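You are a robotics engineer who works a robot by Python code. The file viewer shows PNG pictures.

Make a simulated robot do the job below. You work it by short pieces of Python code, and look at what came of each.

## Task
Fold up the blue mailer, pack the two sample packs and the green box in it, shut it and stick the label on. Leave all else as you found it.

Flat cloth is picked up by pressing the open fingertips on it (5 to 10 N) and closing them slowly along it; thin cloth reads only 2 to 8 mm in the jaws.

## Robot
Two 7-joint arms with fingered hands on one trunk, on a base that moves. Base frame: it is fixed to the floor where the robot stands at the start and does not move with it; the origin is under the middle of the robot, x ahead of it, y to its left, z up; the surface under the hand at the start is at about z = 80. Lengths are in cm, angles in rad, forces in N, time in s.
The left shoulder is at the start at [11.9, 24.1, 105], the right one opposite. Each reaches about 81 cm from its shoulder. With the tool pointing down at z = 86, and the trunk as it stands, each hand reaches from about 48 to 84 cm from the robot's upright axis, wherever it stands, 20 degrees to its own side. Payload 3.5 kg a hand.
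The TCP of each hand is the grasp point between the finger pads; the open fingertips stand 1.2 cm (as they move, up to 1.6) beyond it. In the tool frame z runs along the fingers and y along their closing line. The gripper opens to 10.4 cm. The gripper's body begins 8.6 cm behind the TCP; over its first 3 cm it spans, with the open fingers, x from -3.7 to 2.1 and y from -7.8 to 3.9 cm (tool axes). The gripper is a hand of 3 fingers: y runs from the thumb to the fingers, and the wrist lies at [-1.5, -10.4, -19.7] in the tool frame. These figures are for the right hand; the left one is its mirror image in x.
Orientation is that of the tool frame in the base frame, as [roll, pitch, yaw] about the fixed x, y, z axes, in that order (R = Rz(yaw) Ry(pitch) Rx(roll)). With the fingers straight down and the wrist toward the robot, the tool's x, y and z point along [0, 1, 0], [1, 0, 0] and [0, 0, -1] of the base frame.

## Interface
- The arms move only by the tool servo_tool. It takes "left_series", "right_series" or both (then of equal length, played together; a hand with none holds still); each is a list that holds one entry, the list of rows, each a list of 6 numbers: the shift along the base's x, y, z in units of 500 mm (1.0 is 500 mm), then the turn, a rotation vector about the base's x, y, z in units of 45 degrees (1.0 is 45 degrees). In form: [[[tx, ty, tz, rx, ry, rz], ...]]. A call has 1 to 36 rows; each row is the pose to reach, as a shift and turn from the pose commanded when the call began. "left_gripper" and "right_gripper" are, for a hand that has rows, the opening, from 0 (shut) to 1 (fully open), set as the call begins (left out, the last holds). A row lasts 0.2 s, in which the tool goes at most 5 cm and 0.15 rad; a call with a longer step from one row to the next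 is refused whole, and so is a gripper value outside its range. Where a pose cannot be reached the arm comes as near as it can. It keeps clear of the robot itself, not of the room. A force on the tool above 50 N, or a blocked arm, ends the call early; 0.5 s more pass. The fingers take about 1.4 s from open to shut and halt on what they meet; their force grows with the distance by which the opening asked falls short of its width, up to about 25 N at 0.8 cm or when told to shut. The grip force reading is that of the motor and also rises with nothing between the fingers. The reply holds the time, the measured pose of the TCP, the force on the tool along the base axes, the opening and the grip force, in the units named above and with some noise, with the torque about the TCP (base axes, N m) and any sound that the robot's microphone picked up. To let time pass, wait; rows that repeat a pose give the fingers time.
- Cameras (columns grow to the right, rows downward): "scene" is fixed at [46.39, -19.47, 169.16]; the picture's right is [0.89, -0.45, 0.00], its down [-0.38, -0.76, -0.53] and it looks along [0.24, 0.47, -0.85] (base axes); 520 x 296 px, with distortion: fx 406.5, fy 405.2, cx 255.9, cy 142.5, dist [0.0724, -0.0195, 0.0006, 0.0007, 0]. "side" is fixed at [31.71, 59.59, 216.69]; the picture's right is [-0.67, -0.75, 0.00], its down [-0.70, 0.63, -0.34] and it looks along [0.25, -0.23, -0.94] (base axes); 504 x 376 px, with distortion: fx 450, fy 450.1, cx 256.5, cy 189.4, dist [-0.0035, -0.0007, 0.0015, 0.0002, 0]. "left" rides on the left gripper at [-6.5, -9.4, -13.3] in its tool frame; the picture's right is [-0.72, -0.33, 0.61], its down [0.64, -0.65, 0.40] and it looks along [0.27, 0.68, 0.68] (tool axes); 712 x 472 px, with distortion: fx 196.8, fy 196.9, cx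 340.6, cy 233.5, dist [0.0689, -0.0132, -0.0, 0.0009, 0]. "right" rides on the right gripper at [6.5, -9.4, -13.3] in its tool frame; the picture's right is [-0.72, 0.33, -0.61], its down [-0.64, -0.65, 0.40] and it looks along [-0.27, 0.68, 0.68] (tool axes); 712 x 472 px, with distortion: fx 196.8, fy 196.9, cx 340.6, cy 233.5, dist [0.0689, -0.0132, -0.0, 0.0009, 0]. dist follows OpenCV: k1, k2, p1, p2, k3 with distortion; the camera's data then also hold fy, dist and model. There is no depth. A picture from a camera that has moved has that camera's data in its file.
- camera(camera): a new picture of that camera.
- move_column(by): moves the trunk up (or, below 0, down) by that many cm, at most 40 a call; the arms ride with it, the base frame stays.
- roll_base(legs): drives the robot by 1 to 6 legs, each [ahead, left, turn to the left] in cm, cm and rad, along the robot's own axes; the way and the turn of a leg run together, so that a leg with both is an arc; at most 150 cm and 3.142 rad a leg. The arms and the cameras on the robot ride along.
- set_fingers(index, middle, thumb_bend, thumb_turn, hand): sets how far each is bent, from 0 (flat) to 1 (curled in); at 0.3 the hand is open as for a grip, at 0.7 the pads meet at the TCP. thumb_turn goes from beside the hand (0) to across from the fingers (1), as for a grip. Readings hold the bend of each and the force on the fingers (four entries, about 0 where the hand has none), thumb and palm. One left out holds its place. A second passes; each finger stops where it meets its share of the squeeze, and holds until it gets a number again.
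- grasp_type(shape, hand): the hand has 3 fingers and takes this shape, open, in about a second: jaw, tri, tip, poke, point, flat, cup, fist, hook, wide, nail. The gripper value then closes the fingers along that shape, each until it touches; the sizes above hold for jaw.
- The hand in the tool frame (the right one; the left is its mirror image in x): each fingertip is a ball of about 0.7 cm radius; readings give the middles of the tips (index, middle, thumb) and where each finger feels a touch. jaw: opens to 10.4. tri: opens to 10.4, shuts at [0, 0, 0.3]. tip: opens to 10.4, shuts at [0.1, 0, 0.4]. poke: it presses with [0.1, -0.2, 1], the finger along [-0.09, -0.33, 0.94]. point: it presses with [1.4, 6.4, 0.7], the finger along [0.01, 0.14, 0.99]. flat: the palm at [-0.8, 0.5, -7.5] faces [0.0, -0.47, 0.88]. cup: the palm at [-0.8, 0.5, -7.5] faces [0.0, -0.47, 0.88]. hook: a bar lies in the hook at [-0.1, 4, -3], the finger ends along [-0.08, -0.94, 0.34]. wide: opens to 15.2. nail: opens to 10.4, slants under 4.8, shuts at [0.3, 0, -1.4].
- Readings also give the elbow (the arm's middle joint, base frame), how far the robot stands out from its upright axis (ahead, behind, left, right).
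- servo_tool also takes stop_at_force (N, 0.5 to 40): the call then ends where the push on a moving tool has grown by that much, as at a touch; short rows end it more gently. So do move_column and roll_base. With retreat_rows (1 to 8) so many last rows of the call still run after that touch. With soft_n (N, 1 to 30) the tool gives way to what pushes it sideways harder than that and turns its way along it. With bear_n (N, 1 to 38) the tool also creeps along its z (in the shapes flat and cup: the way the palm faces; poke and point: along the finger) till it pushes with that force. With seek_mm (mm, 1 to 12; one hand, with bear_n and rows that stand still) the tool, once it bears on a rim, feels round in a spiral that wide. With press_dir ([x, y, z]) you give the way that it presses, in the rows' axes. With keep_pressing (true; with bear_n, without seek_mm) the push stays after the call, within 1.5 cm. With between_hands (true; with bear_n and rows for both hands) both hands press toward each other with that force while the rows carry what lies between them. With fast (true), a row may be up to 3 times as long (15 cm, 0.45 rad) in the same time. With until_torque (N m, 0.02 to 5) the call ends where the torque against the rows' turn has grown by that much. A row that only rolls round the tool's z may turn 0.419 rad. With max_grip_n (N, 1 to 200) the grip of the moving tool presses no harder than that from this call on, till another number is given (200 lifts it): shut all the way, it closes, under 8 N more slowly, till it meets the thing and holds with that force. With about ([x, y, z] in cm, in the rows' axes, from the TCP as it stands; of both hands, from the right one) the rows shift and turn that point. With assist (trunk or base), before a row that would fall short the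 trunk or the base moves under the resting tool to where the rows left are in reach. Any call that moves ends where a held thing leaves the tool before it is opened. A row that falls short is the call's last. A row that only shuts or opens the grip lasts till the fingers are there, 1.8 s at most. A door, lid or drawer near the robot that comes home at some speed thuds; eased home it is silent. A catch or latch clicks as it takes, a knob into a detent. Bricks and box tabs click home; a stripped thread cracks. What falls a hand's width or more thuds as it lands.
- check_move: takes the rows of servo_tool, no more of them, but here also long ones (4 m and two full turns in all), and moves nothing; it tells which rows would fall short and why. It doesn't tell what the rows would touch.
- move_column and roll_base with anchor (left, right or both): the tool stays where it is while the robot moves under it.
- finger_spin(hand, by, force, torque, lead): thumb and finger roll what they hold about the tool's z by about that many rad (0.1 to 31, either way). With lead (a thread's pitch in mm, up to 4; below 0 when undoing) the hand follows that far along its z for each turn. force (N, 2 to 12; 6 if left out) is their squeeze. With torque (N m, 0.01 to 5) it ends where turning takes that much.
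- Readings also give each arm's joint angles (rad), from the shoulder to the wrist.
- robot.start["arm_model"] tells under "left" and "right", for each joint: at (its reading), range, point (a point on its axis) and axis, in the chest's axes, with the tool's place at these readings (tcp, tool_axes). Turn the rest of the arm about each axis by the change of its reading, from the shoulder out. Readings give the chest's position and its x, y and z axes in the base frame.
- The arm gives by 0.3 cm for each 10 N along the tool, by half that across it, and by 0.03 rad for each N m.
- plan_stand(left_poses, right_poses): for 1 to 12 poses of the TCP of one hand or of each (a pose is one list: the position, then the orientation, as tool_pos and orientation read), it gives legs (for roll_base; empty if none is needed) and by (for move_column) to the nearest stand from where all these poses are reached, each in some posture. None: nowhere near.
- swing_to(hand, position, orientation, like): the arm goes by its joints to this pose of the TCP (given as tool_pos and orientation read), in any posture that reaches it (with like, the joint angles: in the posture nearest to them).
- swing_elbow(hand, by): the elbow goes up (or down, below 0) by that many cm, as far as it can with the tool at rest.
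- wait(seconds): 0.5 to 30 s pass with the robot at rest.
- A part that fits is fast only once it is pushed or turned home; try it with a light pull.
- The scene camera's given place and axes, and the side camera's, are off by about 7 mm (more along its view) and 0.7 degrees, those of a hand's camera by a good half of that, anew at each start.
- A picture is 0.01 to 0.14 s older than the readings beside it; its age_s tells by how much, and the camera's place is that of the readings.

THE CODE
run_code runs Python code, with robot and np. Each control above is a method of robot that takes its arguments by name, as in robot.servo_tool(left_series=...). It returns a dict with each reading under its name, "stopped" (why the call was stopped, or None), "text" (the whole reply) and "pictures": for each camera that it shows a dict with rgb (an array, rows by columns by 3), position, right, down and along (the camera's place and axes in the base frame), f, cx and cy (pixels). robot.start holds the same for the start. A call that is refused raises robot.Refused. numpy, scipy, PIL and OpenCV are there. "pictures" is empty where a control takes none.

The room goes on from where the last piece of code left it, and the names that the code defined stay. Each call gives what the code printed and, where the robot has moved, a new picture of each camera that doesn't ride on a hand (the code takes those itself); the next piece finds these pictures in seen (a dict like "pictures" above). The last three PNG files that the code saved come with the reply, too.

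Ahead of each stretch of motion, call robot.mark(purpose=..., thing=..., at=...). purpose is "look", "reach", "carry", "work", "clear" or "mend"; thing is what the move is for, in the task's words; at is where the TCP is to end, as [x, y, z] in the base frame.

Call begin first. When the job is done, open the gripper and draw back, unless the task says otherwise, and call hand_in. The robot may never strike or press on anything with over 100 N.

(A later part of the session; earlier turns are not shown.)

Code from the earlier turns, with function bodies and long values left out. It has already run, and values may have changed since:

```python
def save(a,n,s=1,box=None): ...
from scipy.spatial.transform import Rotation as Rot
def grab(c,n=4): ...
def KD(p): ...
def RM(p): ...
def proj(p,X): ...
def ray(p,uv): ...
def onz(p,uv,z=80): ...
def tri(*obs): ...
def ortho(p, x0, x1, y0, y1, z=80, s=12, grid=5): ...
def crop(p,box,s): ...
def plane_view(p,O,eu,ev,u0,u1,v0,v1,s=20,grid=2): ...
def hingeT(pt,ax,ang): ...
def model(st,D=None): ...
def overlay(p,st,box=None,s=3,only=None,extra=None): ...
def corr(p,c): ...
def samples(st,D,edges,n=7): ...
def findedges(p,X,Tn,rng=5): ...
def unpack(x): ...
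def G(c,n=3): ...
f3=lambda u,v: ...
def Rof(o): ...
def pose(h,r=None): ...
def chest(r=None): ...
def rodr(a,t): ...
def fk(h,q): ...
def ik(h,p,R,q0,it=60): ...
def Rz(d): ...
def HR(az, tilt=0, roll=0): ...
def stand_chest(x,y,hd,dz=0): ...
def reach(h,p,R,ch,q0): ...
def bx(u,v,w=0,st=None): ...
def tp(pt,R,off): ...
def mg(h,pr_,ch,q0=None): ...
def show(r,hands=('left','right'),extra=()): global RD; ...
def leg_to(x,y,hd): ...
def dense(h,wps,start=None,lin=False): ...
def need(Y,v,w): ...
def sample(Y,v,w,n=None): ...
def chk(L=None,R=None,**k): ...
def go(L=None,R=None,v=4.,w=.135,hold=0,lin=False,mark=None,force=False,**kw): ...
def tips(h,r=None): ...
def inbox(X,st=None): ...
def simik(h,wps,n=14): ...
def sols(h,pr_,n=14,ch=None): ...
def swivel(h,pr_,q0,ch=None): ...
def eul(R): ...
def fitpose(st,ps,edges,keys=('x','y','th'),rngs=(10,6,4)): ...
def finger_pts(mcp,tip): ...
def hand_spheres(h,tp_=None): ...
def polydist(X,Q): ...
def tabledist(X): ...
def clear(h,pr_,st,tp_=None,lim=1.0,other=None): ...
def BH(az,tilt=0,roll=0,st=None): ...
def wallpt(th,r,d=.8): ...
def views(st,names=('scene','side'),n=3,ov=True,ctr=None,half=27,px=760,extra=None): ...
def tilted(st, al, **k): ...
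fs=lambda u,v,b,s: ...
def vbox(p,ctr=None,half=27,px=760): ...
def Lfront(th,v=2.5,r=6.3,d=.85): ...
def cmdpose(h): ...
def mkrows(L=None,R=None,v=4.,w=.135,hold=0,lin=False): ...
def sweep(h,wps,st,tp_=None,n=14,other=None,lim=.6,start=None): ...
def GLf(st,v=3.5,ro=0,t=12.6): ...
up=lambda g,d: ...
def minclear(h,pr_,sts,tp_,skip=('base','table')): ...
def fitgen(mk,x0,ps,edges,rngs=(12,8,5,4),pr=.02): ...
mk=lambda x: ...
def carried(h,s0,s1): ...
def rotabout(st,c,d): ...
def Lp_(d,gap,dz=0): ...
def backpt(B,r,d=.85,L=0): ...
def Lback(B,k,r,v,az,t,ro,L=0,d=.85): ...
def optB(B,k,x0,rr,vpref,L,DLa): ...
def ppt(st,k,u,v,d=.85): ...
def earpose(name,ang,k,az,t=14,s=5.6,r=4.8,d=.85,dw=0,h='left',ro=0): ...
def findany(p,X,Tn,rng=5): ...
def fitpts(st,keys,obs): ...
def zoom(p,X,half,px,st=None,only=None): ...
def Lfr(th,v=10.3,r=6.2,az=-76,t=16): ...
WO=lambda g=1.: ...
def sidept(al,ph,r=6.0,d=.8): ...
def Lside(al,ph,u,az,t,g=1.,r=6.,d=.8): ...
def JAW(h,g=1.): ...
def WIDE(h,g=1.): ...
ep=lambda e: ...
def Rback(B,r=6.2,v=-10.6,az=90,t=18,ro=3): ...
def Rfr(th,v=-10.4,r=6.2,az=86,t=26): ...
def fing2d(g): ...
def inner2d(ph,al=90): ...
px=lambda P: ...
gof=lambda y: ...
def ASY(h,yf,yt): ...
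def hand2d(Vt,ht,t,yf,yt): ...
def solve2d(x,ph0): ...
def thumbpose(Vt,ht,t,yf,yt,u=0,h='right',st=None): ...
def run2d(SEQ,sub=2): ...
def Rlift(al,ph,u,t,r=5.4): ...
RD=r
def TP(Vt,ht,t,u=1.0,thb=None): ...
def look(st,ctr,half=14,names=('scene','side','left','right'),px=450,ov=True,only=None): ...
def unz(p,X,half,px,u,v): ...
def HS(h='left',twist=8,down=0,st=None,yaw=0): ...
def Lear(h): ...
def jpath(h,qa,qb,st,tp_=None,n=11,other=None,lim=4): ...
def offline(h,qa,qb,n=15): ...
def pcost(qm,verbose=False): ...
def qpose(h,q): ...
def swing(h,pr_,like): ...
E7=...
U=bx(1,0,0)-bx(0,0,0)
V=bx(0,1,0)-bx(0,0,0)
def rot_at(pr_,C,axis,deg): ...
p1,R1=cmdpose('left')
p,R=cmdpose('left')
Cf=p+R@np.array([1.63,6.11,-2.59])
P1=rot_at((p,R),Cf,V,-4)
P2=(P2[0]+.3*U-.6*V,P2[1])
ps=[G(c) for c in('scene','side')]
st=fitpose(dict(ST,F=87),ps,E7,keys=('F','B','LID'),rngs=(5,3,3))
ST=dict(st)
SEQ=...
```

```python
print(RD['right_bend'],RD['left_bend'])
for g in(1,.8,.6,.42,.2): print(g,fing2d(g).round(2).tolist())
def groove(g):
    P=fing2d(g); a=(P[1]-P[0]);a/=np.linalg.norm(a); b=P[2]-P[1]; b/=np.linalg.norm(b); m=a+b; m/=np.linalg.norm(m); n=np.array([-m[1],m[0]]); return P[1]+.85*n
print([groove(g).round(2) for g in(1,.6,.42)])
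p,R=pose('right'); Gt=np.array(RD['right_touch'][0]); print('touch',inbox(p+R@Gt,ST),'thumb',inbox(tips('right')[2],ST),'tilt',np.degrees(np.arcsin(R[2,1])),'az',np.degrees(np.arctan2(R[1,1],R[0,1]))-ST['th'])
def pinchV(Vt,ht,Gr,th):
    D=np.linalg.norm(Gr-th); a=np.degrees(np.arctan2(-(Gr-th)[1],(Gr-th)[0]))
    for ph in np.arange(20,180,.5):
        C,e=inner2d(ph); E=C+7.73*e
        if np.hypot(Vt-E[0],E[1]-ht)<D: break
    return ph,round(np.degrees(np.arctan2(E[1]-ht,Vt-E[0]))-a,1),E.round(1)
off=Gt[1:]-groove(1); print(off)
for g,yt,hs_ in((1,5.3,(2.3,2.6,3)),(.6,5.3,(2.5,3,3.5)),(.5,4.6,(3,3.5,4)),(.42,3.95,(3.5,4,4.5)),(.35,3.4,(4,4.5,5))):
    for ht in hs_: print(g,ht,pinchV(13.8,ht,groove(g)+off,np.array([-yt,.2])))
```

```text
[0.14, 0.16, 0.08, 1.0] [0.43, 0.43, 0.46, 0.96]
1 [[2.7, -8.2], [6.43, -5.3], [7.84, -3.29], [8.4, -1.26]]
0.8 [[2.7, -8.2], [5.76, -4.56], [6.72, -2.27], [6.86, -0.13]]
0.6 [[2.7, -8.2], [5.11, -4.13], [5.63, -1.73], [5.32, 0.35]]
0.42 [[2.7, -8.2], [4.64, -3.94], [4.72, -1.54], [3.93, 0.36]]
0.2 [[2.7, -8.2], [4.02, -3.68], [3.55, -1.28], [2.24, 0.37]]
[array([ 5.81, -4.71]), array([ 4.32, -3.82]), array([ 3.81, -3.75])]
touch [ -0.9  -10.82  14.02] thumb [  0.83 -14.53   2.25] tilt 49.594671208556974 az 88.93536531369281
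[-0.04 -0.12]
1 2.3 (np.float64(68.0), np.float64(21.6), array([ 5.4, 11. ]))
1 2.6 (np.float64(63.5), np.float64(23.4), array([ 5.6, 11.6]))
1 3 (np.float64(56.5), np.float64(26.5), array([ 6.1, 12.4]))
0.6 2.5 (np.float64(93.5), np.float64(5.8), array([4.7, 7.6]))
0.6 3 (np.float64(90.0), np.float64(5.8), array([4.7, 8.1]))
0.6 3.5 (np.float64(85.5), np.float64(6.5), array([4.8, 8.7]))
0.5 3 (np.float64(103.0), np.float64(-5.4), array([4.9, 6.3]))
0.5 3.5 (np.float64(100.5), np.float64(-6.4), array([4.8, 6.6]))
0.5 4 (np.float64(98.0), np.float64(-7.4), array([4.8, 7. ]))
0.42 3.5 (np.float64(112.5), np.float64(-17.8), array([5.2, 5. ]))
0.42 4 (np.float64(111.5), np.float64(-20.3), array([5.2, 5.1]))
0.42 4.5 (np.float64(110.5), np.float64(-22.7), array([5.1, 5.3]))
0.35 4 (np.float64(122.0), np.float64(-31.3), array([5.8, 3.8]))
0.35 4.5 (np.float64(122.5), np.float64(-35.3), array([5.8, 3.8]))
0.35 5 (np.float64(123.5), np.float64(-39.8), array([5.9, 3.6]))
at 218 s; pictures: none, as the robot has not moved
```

```python
THB=np.array([-.95,-5.4,.08])
PA=[TP(14.4,2.35,42,u=.9),TP(14.15,2.5,33,u=.9),TP(13.9,2.6,23,u=.9)]
sweep('right',PA,dict(ST,SR=80),other=pose('left'))
go(R=PA,w=.07,mark=('work','blue mailer: roll the right inner wall over the ears'))
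show(RD,('left',))
def rstate(h='right'):
    p,R=pose(h); T_=tips(h); print('tips',[inbox(t,ST).round(2).tolist() for t in T_],'touch',[None if t is None else inbox(p+R@np.array(t),ST).round(2).tolist() for t in RD.get(h+'_touch',[])],'tilt %.1f'%np.degrees(np.arcsin(R[2,1])))
rstate()
ps=[G(c) for c in('scene','side')]
st=fitpose(dict(ST,SR=88,PR=40,IR=26),ps,E7,keys=('F','B','SR','PR'),rngs=(8,5,3))
look(st,bx(0,-7,7),half=16)
```

```text
sweep right {'BR:thumb': (0.0, np.float64(1.0)), 'SR:thumb': (-0.9, np.float64(1.0)), 'IR:index': (-0.8, np.float64(0.92)), 'PR:thumb': (-0.7, np.float64(1.0)), 'IR:middle': (-0.4, np.float64(1.0)), 'IR:thumb': (-0.7, np.float64(1.0)), 'FR:thumb': (0.4, np.float64(1.0)), 'IR:palm': (0.3, np.float64(1.0))}
t=219.8 stopped=stopped in row 5 (right hand): the held thing left the tool; the commanded pose is now the measured one
 right p=[49.33, 54.36, 86.04] F=[-0.1, 0.0, 3.0] T=[0.01, -0.06, 0.01] open=12.49 ff=[1.7, 0.0, 0.1, 0.0, 0.0, 0.1] q=[ 2.01  0.77 -2.15  1.97  0.85  0.31  0.58]
  left_still pressing with: 15
  left_touch: [None, [1.71, 5.61, -3.22], [0.04, -4.48, -2.98]]
  right_touch: [[0.97, 5.76, -4.8], None, None]
  right joints allow a turn about the tool's z of: [0.175, -3.84]
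  stopped in row 5 (right hand): the held thing left the tool; the commanded pose is now the measured one
t=219.8 stopped=stopped in row 5 (right hand): the held thing left the tool; the commanded pose is now the measured one
 left p=[56.88, 72.88, 88.18] F=[1.8, -0.6, 14.4] T=[0.52, 0.07, -0.05] open=7.29 ff=[0.0, 3.2, 0.0, 0.1, 11.0, 0.0] q=[ 1.38  1.21 -1.58  1.7   0.33  0.72  2.28]
  left_still pressing with: 15
  left_touch: [None, [1.71, 5.61, -3.22], [0.04, -4.48, -2.98]]
  right_touch: [[0.97, 5.76, -4.8], None, None]
  right joints allow a turn about the tool's z of: [0.175, -3.84]
  stopped in row 5 (right hand): the held thing left the tool; the commanded pose is now the measured one
tips [[-0.53, -4.86, 12.49], [1.22, -4.74, 12.34], [1.38, -14.47, 2.31]] touch [[-0.92, -8.98, 13.33], None, None] tilt 40.5
n [24, 48] med 0.19 {'x': 53.69, 'y': 63.63, 'z': 80.1, 'th': -25.46, 'F': 86.71, 'B': 86.57, 'LID': -0.35, 'DL': 8, 'BL': 88, 'FL': 84, 'SL': 15, 'PL': 2, 'IL': 2, 'BR': 84, 'FR': 84, 'SR': 76.57, 'PR': 38.69, 'IR': 26}
at 220 s; pictures: scene, side, a.png
```

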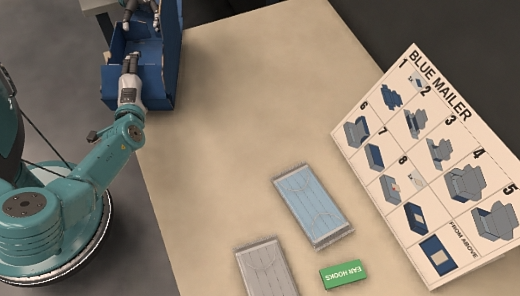

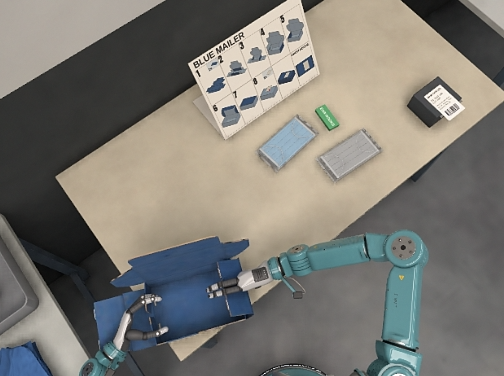

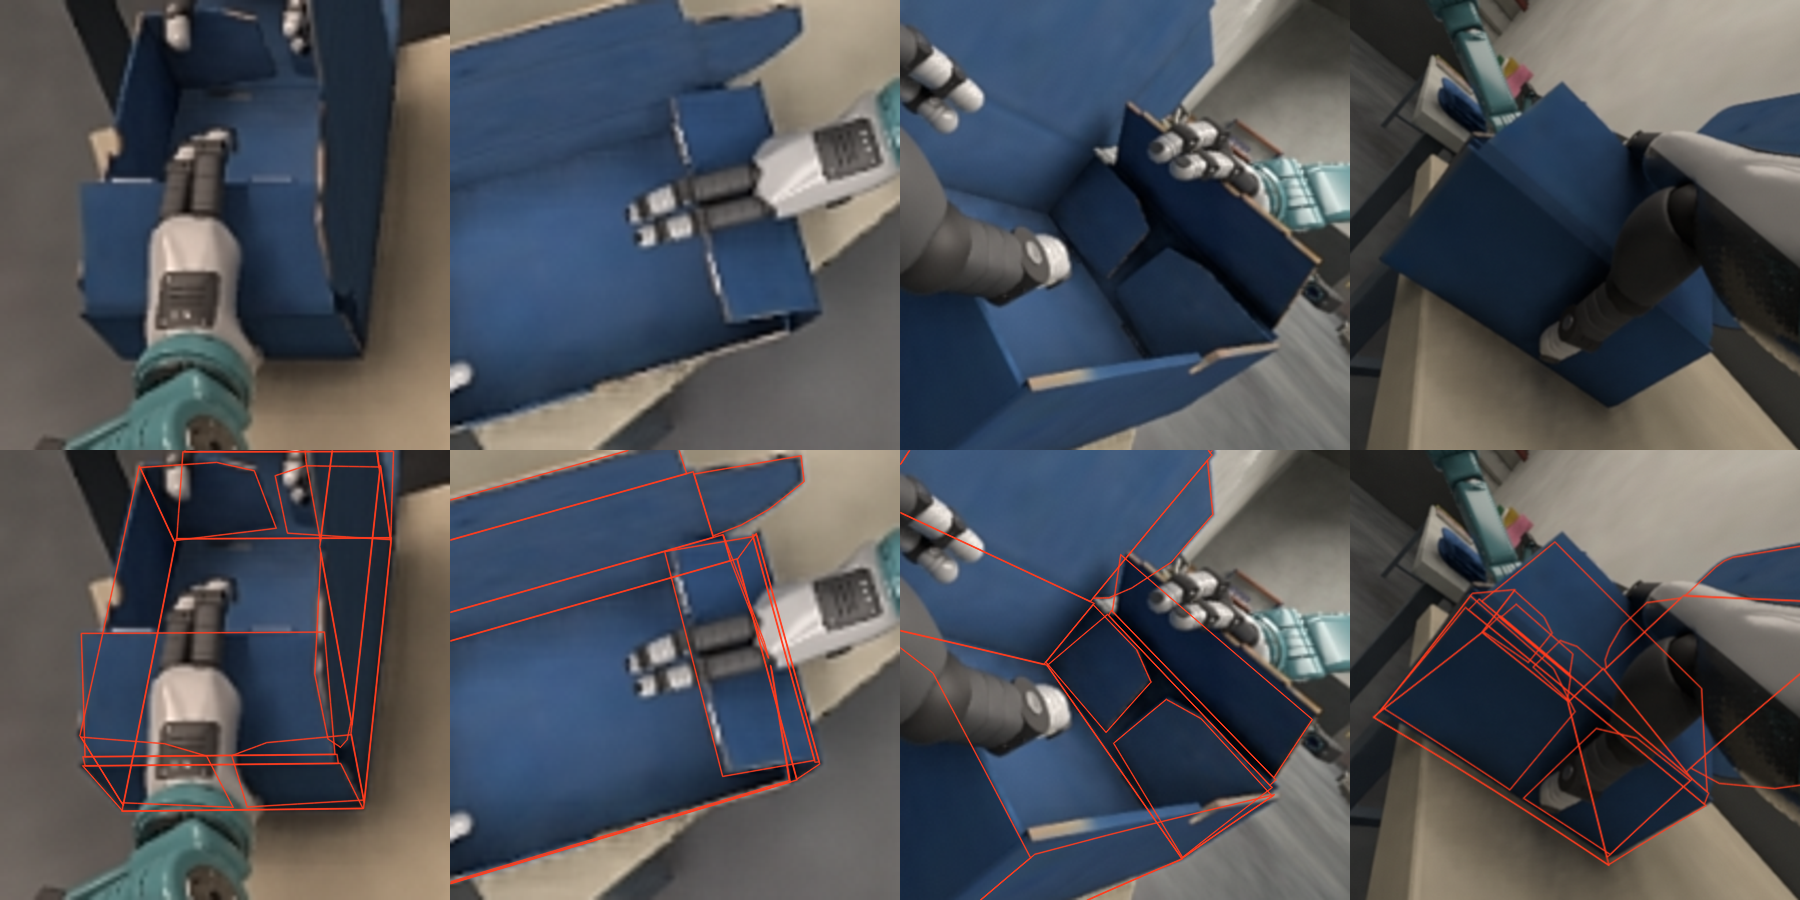

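```python
print(RD['right_fingertips'])
THB=np.array(RD['right_fingertips'][2])
PA=[TP(14.2,2.45,32,u=1.3),TP(13.9,2.6,22,u=1.3)]
go(R=PA,w=.07)
rstate()
ps=[G(c) for c in('scene','side')]
st=fitpose(dict(ST,SR=88,PR=42,IR=26),ps,E7,keys=('F','B','SR','PR'),rngs=(8,5,3))
look(st,bx(0,-7,7),half=16)
```

```text
[[0.58, 8.35, -1.48], [-1.17, 8.34, -1.3], [-1.33, -5.57, 0.02]]
t=221.7 stopped=None
 right p=[50.02, 55.79, 84.75] F=[-0.6, -0.3, 0.8] T=[0.09, -0.02, 0.01] open=12.47 ff=[1.3, 0.0, 0.0, 0.1, 0.0, 0.0] q=[ 2.31  0.49 -2.37  1.94  0.88  0.18  0.83]
  left_still pressing with: 15
  left_touch: [None, [1.65, 5.72, -3.17], [0.08, -4.46, -2.96]]
  right_touch: [[0.92, 5.72, -4.81], None, None]
  right joints allow a turn about the tool's z of: [2.793, -5.236]
tips [[-0.63, -1.52, 9.16], [1.23, -1.44, 9.03], [1.39, -13.8, 2.5]] touch [[-0.86, -5.21, 11.28], None, None] tilt 22.4
n [18, 52] med 0.23 {'x': 53.69, 'y': 63.63, 'z': 80.1, 'th': -25.46, 'F': 86.76, 'B': 86.76, 'LID': -0.35, 'DL': 8, 'BL': 88, 'FL': 84, 'SL': 15, 'PL': 2, 'IL': 2, 'BR': 84, 'FR': 84, 'SR': 98.74, 'PR': 32.79, 'IR': 26}
at 222 s; pictures: scene, side, a.png
```

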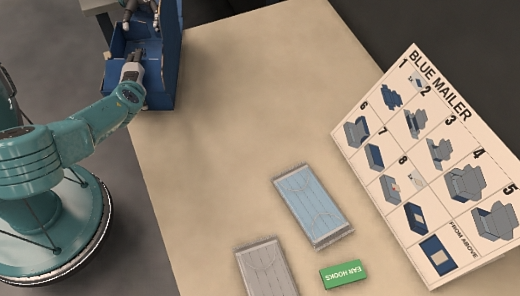

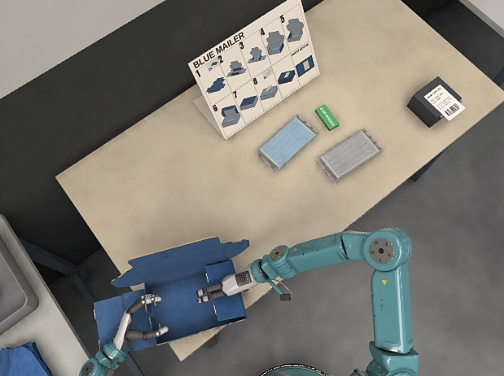

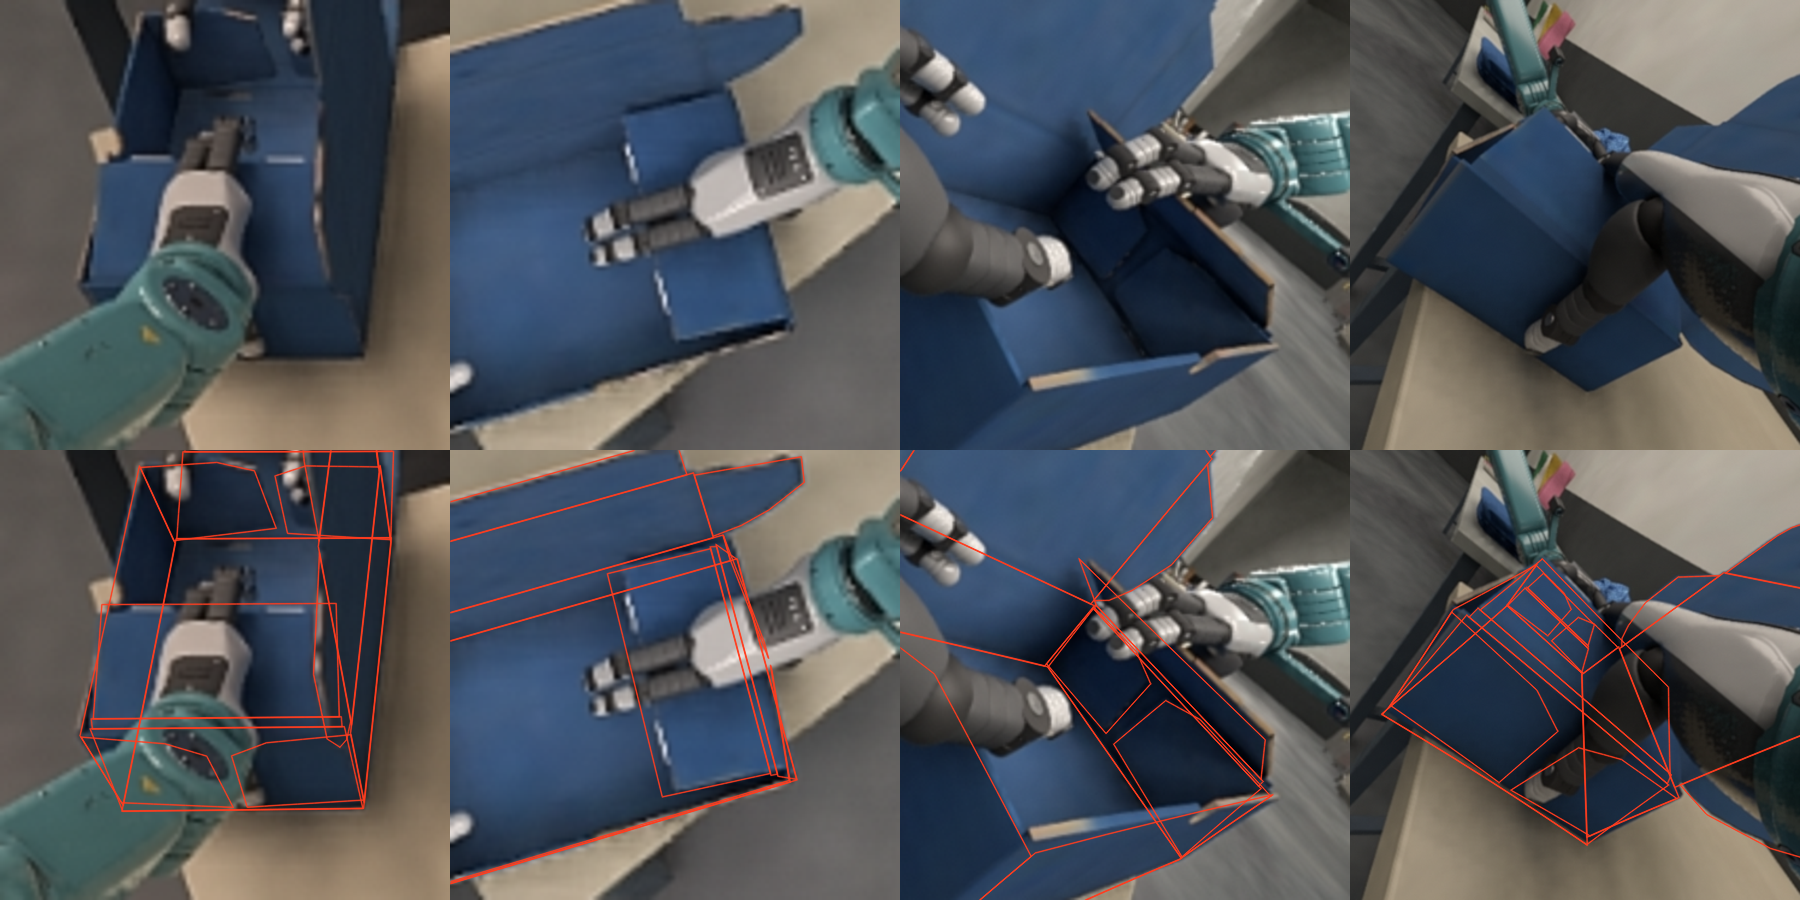

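```python
ST=dict(ST,F=87,B=86.7)
PB=[TP(13.85,4.0,24,u=1.3),TP(13.75,4.5,36,u=1.3),TP(13.7,4.5,58,u=1.3)]
go(R=PB,w=.11)
rstate()
ps=[G(c) for c in('scene','side')]
st=fitpose(dict(ST,SR=89,PR=22,IR=22),ps,E7,keys=('SR','PR'),rngs=(12,8,5,3))
look(st,bx(0,-9,9),half=14)
```

```text
t=224.4 stopped=None
 right p=[49.1, 53.79, 89.4] F=[-0.3, -1.7, -0.2] T=[-0.11, 0.07, -0.04] open=12.68 ff=[0.0, 0.0, 0.0, 0.1, 2.1, 0.0] q=[ 1.79  0.87 -1.98  1.95  0.9   0.53  0.42]
  left_still pressing with: 15
  left_touch: [None, [1.72, 5.73, -3.2], [0.06, -4.56, -2.9]]
  right_touch: [None, None, [-1.52, -5.36, 0.26]]
  right joints allow a turn about the tool's z of: [0.349, -3.491]
tips [[-0.54, -7.68, 16.95], [1.27, -7.5, 17.04], [1.65, -13.99, 4.51]] touch [None, None, [1.59, -13.52, 4.64]] tilt 57.6
n [26, 37] med 0.68 {'x': 53.69, 'y': 63.63, 'z': 80.1, 'th': -25.46, 'F': 87, 'B': 86.7, 'LID': -0.35, 'DL': 8, 'BL': 88, 'FL': 84, 'SL': 15, 'PL': 2, 'IL': 2, 'BR': 84, 'FR': 84, 'SR': 90.22, 'PR': 4.52, 'IR': 22}
at 224 s; pictures: scene, side, a.png
```

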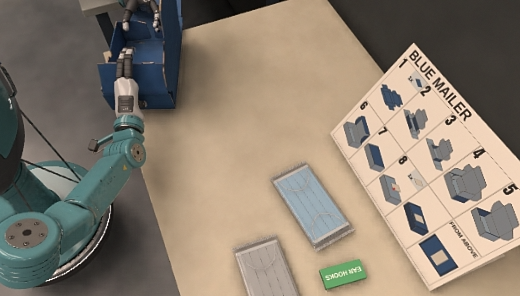

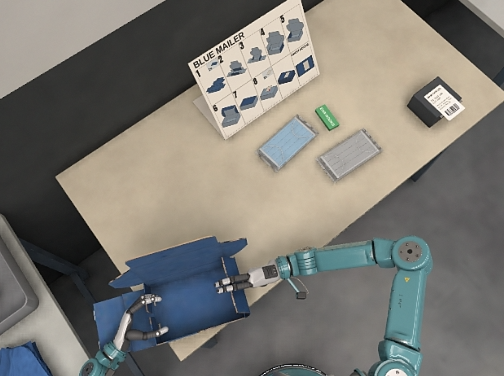

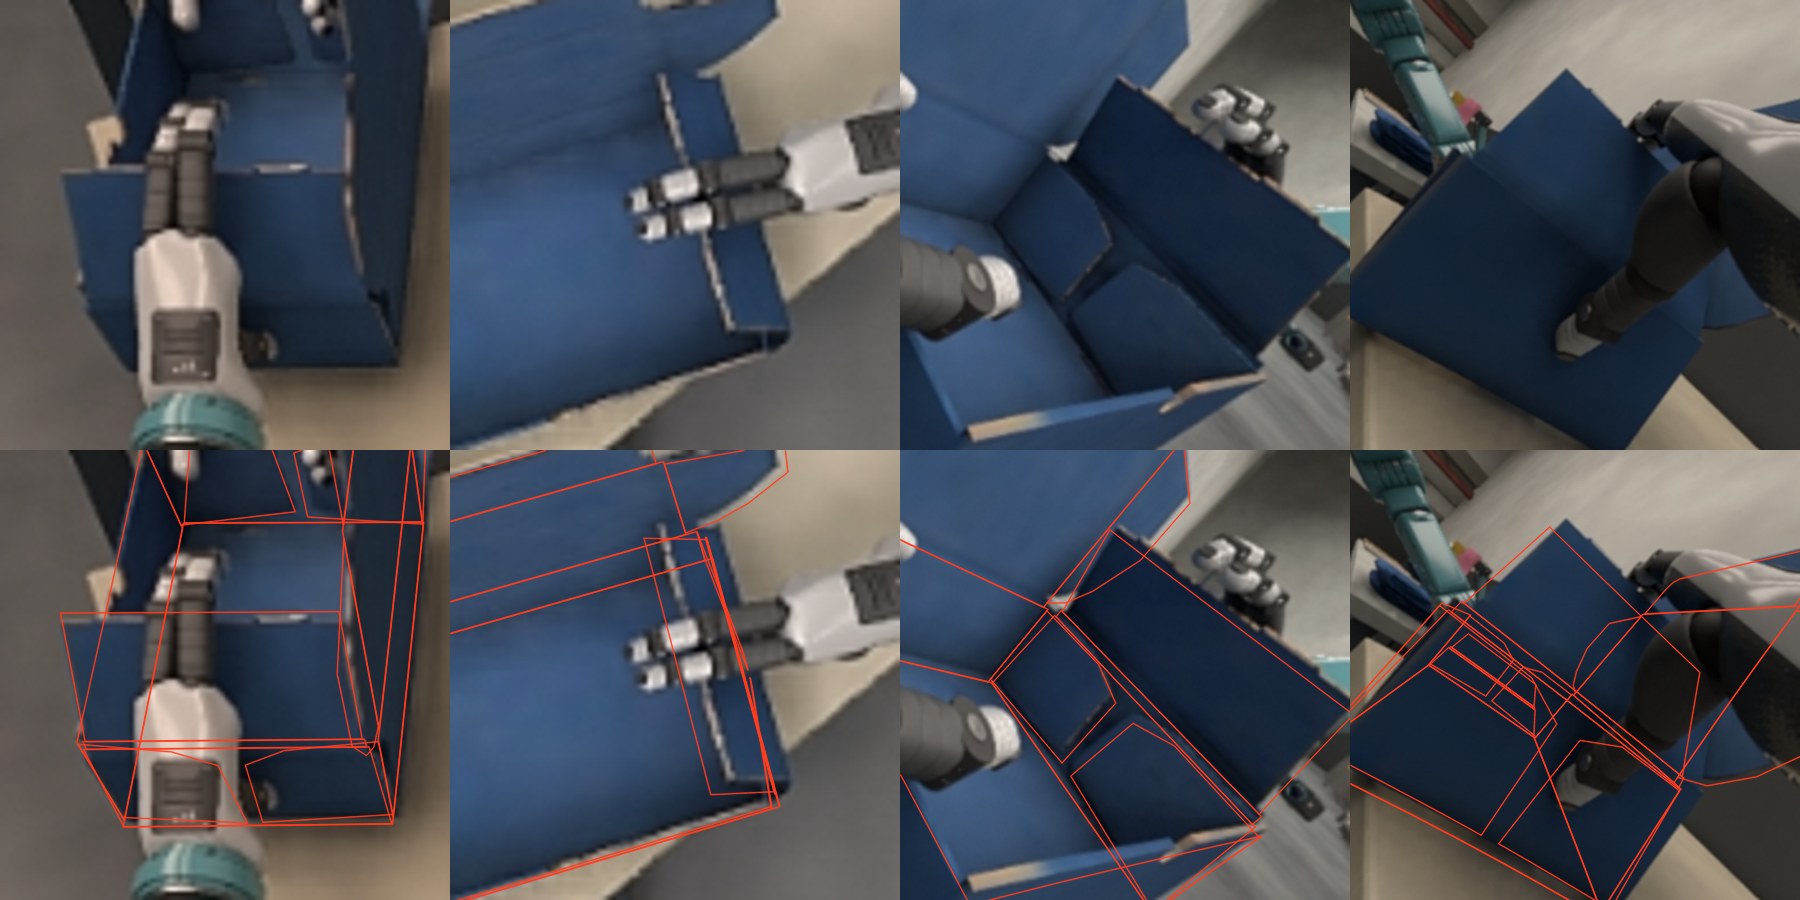

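```python
ps=[G(c) for c in('scene','side','left','right')]
s0=dict(ST,SR=84,PR=13,IR=13,th=-23.5,x=54.0,y=63.65)
E8=E7+[('SR',2),('FL',2),('FL',3)]
st=fitpose(s0,ps[:2],E8,keys=('x','y','th','F','B','SR','PR'),rngs=(6,4,3,3))
look(st,bx(0,-3,9),half=21)
W,_=model(st); print([inbox(x,st).round(2) for x in W['IR']])
```

```text
n [24, 48] med 0.14 {'x': 53.85, 'y': 63.95, 'z': 80.1, 'th': -24.37, 'F': 88.4, 'B': 86.48, 'LID': -0.35, 'DL': 8, 'BL': 88, 'FL': 84, 'SL': 15, 'PL': 2, 'IL': 2, 'BR': 84, 'FR': 84, 'SR': 82.43, 'PR': 20.89, 'IR': 13}
[array([ -7.88, -13.75,   8.17]), array([ -7.58, -10.32,  15.1 ]), array([  7.58, -10.32,  15.1 ]), array([  7.88, -13.75,   8.17])]
at 224 s; pictures: a.png
```

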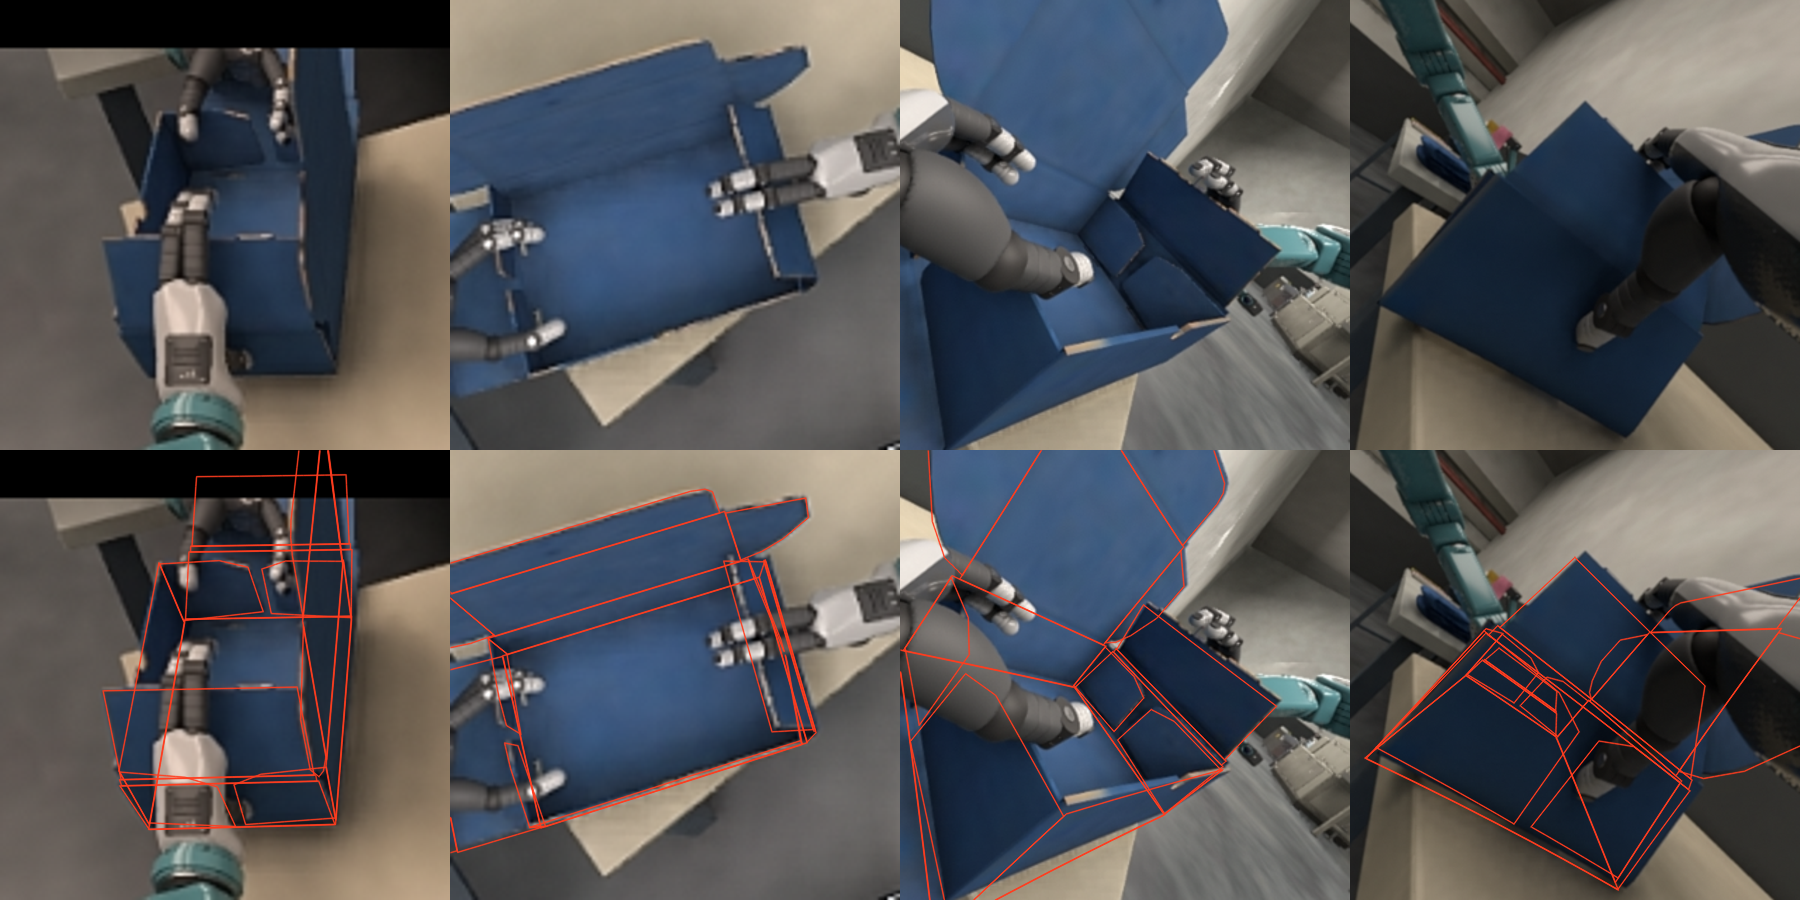

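```python
ST=dict(st)
SEQ=[(13.9,5.3,75,8.4,5.5),(13.9,5.3,75,4.7,4.7),(13.9,5.0,62,4.7,4.7),(13.9,4.6,47,4.7,4.7),(13.9,4.2,32,4.7,4.7),(13.9,4.0,22,3.8,3.8),(13.9,3.8,10,3.2,3.2),(13.8,3.2,4,2.4,2.4),(13.7,2.8,2,1.6,1.6),(13.7,2.6,0,1.1,1.1)]
run2d(SEQ,sub=1)
rstate()
def TPa(Vt,ht,t,u,az,thb): return tp(bx(u,-Vt,ht),BH(az,t),thb)
P75=TPa(13.9,5.3,75,1.1,87,RD['right_fingertips'][2])
print(clear('right',P75,ST,lim=2.0)); chk(R=[P75]); simik('right',[P75])
```

```text
[13.9  5.3 75.   8.4  5.5] phi 4.0 seg 2.6 r 7.7 gap 2.40 gamma 82 Mb/Mphi 1.5 1.2 [11.72 19.19]
[13.9  5.3 75.   4.7  4.7] phi 20.5 seg 3.0 r 6.3 gap 0.01 gamma 0 Mb/Mphi 2.2 2.0 [11.33 14.43]
[13.9  5.  62.   4.7  4.7] phi 41.0 seg 3.0 r 6.0 gap 0.04 gamma 0 Mb/Mphi 2.0 1.7 [ 9.34 13.31]
[13.9  4.6 47.   4.7  4.7] phi 65.5 seg 3.0 r 6.1 gap 0.06 gamma 0 Mb/Mphi 1.5 1.1 [ 7.35 11.45]
[13.9  4.2 32.   4.7  4.7] phi 88.0 seg 3.0 r 6.7 gap 0.03 gamma -0 Mb/Mphi 1.0 0.6 [5.8  9.12]
[13.9  4.  22.   3.8  3.8] phi 110.5 seg 3.0 r 5.7 gap 0.05 gamma -0 Mb/Mphi 0.5 0.1 [6.73 6.77]
[13.9  3.8 10.   3.2  3.2] phi 131.0 seg 3.0 r 5.6 gap 0.05 gamma 0 Mb/Mphi 0.1 -0.3 [7.5  4.81]
[13.8  3.2  4.   2.4  2.4] phi 151.0 seg 3.0 r 5.4 gap 0.03 gamma -0 Mb/Mphi -0.3 -0.5 [8.92 3.42]
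[13.7  2.8  2.   1.6  1.6] phi 168.5 seg 3.0 r 5.1 gap 0.03 gamma -0 Mb/Mphi -0.5 -0.6 [10.42  2.79]
[13.7  2.6  0.   1.1  1.1] phi 180.0 seg 3.0 r 5.1 gap 0.04 gamma 0 Mb/Mphi -0.5 -0.5 [11.42  2.48]
tips [[-0.7, -8.03, 16.95], [1.11, -7.88, 17.04], [1.37, -14.38, 4.51]] touch [None, None, [1.32, -13.9, 4.64]] tilt 57.6
{'FR:thumb': 1.0, 'BR:thumb': -0.1, 'SR:thumb': -0.5, 'PR:thumb': 0.8, 'IR:thumb': 1.4, 'table:wrist': 1.8}
5 rows: every row is in reach
right fingertips at the last pose, as now bent (base frame): [[48.3, 53.9, 99.2], [49.9, 53.2, 99.2], [49.1, 50.8, 85.4]]
right end q [ 0.97  0.84 -1.1   1.89  0.25  0.59  0.8 ] err 0.0 elbow [16.75 17.25 88.81] wrist [39.76 32.92 85.93]
at 224 s; pictures: scene, side, a.png
```

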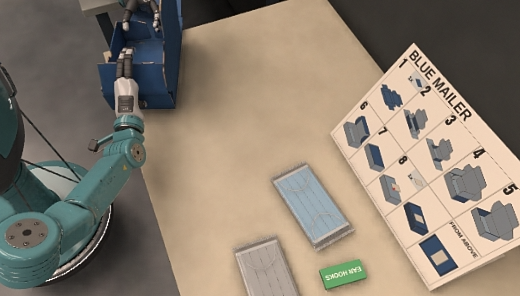

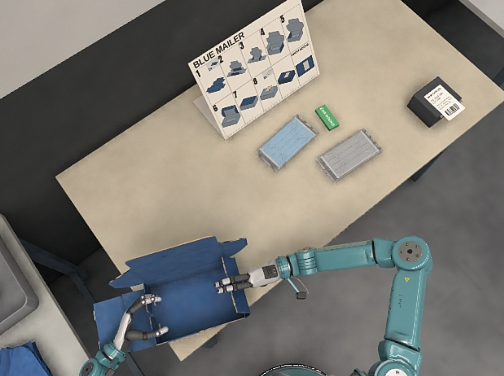

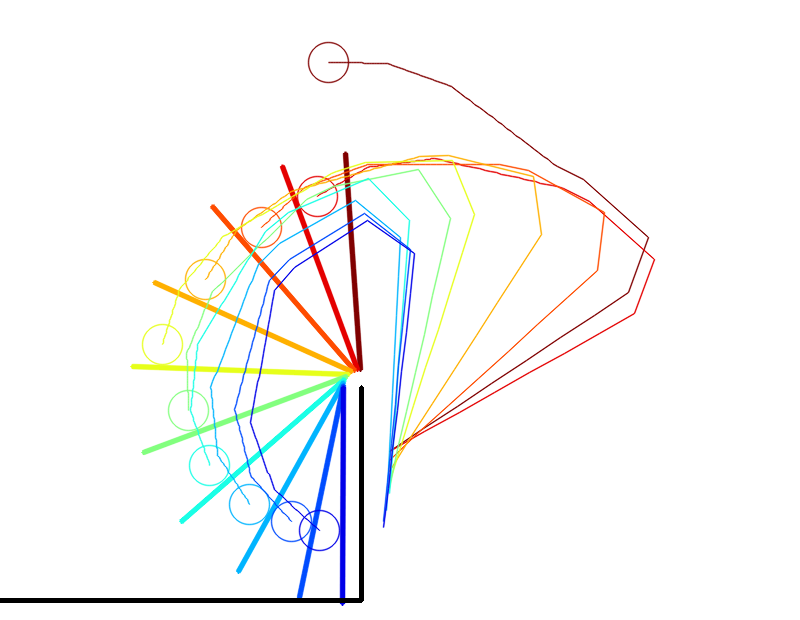

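```python
thb=np.array(RD['right_fingertips'][2]); P75=TPa(14.05,5.3,75,1.2,87,thb)
go(R=[P75],w=.11); rstate()
def TW(Vt,ht,t,y,u=.7,az=90,h='right'):
    sv=-1 if h=='right' else 1; return tp(bx(u,sv*Vt,ht),BH(-sv*az,t),WIDE(h,gof(y))[2])
go(R=[TW(14.1,5.4,75,4.7,az=87)],v=.4,hold=1,right_gripper=gof(4.7)); rstate()
ps=[G(c) for c in('scene','side')]
st=fitpose(dict(ST,SR=88),ps,E8,keys=('x','y','th','SR','PR'),rngs=(6,4,3))
look(st,bx(0,-9,9),half=14)
```

```text
t=225.7 stopped=None
 right p=[48.33, 52.63, 90.94] F=[-0.6, -2.6, -1.4] T=[-0.07, 0.04, -0.06] open=12.68 ff=[0.1, 0.0, 0.1, 0.0, 2.1, 0.0] q=[ 1.57  0.87 -1.88  1.88  0.93  0.84  0.28]
  left_still pressing with: 15
  left_touch: [None, [1.6, 5.72, -3.19], [0.05, -4.47, -2.94]]
  right_touch: [None, None, [-1.58, -5.52, 0.48]]
  right joints allow a turn about the tool's z of: [1.571, -3.316]
tips [[-0.97, -11.81, 19.09], [0.85, -11.73, 19.23], [1.15, -14.22, 5.34]] touch [None, None, [1.18, -13.64, 5.39]] tilt 74.9
t=227.6 stopped=None
 right p=[48.98, 51.8, 90.09] F=[-1.0, -2.0, 0.0] T=[-0.05, 0.04, 0.01] open=4.87 ff=[0.1, 0.1, 0.1, 0.0, 2.4, 0.0] q=[ 1.57  0.87 -1.89  1.83  0.9   0.88  0.32]
  left_still pressing with: 15
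  left_touch: [None, [1.61, 5.75, -3.23], [0.09, -4.56, -2.99]]
  right_touch: [None, None, [0.51, -2.81, 1.27]]
  right joints allow a turn about the tool's z of: [1.571, -3.316]
tips [[0.01, -11.76, 12.98], [1.7, -11.82, 13.67], [0.51, -13.38, 7.57]] touch [None, None, [0.1, -12.56, 6.95]] tilt 74.9
n [17, 48] med 0.12 {'x': 53.56, 'y': 63.92, 'z': 80.1, 'th': -26.06, 'F': 88.4, 'B': 86.48, 'LID': -0.35, 'DL': 8, 'BL': 88, 'FL': 84, 'SL': 15, 'PL': 2, 'IL': 2, 'BR': 84, 'FR': 84, 'SR': 92.36, 'PR': 11.38, 'IR': 13}
at 228 s; pictures: scene, side, a.png
```

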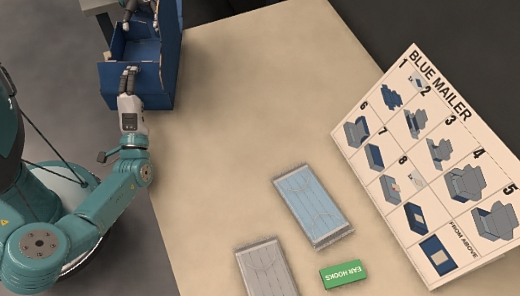

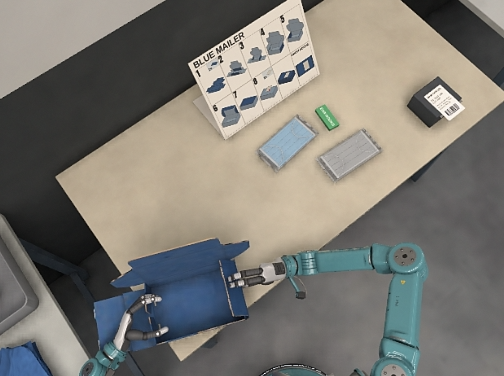

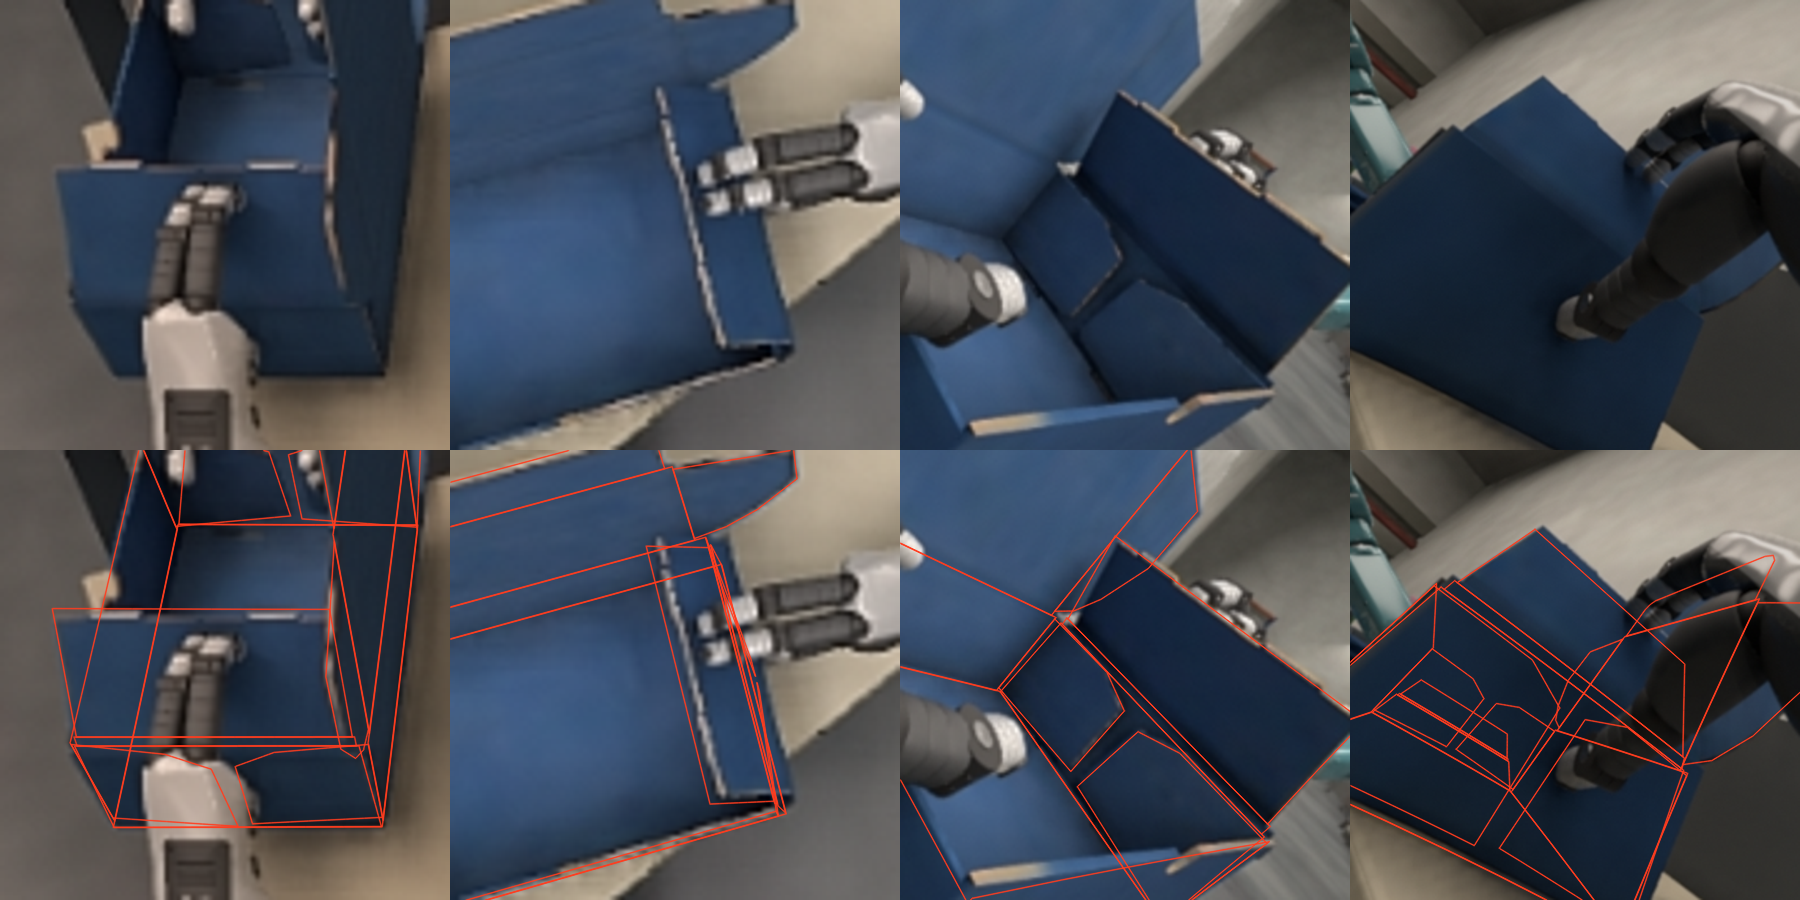

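```python
for k in RD:
    if k.startswith('right') and k[6:] in('shape','bend','fingertips','opening','gripper_force'): print(k,RD[k])
print(RD['text'][:1500])
ps=[G(c) for c in('scene','side')]
st=fitpose(dict(st,SR=88,PR=18),ps,E8,keys=('x','y','th','F','B','SR','PR'),rngs=(4,3,3))
W,_=model(st); print([inbox(x,st).round(2) for x in W['IR']]); ST=st; rstate()
look(st,bx(0,-3,9),half=21)
```

```text
right_opening 4.87
right_gripper_force 0.0
right_shape wide
right_bend [0.51, 0.46, 0.49, 1.0]
right_fingertips [[0.63, 3.22, 0.46], [-1.06, 3.89, 0.31], [0.05, -2.41, 0.34]]
clock: 227.6
left_tool_pos: [56.88, 72.93, 88.14]
left_orientation: [2.11, 1.402, 0.089]
left_contact_force: [2.5, 1.3, 14.9]
left_still pressing with: 15
left_wrist_torque: [0.54, 0.04, -0.09]
left_opening: 7.29
left_gripper_force: 0.5
left_shape: wide
left_bend: [0.42, 0.42, 0.43, 0.95]
left_finger forces: [0.0, 3.6, 0.0, 0.0, 11.0, 0.0]
left_fingertips: [[-0.65, 4.33, 0.37], [1.01, 4.35, 0.4], [-0.74, -4.01, 0.41]]
left_touch: [-, [1.61, 5.75, -3.23], [0.09, -4.56, -2.99]]
left_joint angles: [1.375, 1.208, -1.581, 1.7, 0.333, 0.723, 2.276]
left_elbow: [36.58, 111.37, 99.0]
right_tool_pos: [48.98, 51.8, 90.09]
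right_orientation: [1.835, 0.001, 2.667]
right_contact_force: [-1.0, -2.0, 0.0]
right_wrist_torque: [-0.05, 0.04, 0.01]
right_opening: 4.87
right_gripper_force: 0.0
right_shape: wide
right_bend: [0.51, 0.46, 0.49, 1.0]
right_finger forces: [0.1, 0.1, 0.1, 0.0, 2.4, 0.0]
right_fingertips: [[0.63, 3.22, 0.46], [-1.06, 3.89, 0.31], [0.05, -2.41, 0.34]]
right_touch: [-, -, [0.51, -2.81, 1.27]]
right_joint angles: [1.569, 0.867, -1.887, 1.827, 0.899, 0.876, 0.319]
right_elbow: [22.2, 15.75, 98.05]
right joints allow a turn about the tool's z of: [1.571, -3.316]
trunk travel left (down, up): [-15.1, 60.3]
robot x, y, heading: [1.45, 67.0, -0.243]
stands out: [60.5, 24.0, 57.4, 52.5]
chest position: [11.04, 64.75, 105.6]
chest axes: [[0.9327, -0.2319, -0.2762], [0.2414, 0.9704, 0.0005], [0.2679, -0.0671, 0.9611]]
n [32, 53] med 0.21 {'x': 53.68, 'y': 63.79, 'z': 80.1, 'th': -26.08, 'F': 86.76, 'B': 87.12, 'LID': -0.35, 'DL': 8, 'BL': 88, 'FL': 84, 'SL': 15, 'PL': 2, 'IL': 2, 'BR': 84, 'FR': 84, 'SR': 83.44, 'PR': 26.78, 'IR': 13}
[array([ -7.88, -13.54,   8.16]), array([-7.58, -9.31, 14.63]), array([ 7.58, -9.31, 14.63]), array([  7.88, -13.54,   8.16])]
tips [[0.44, -11.54, 12.98], [2.13, -11.54, 13.67], [1.0, -13.14, 7.57]] touch [None, None, [0.55, -12.33, 6.95]] tilt 74.9
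at 228 s; pictures: a.png
```

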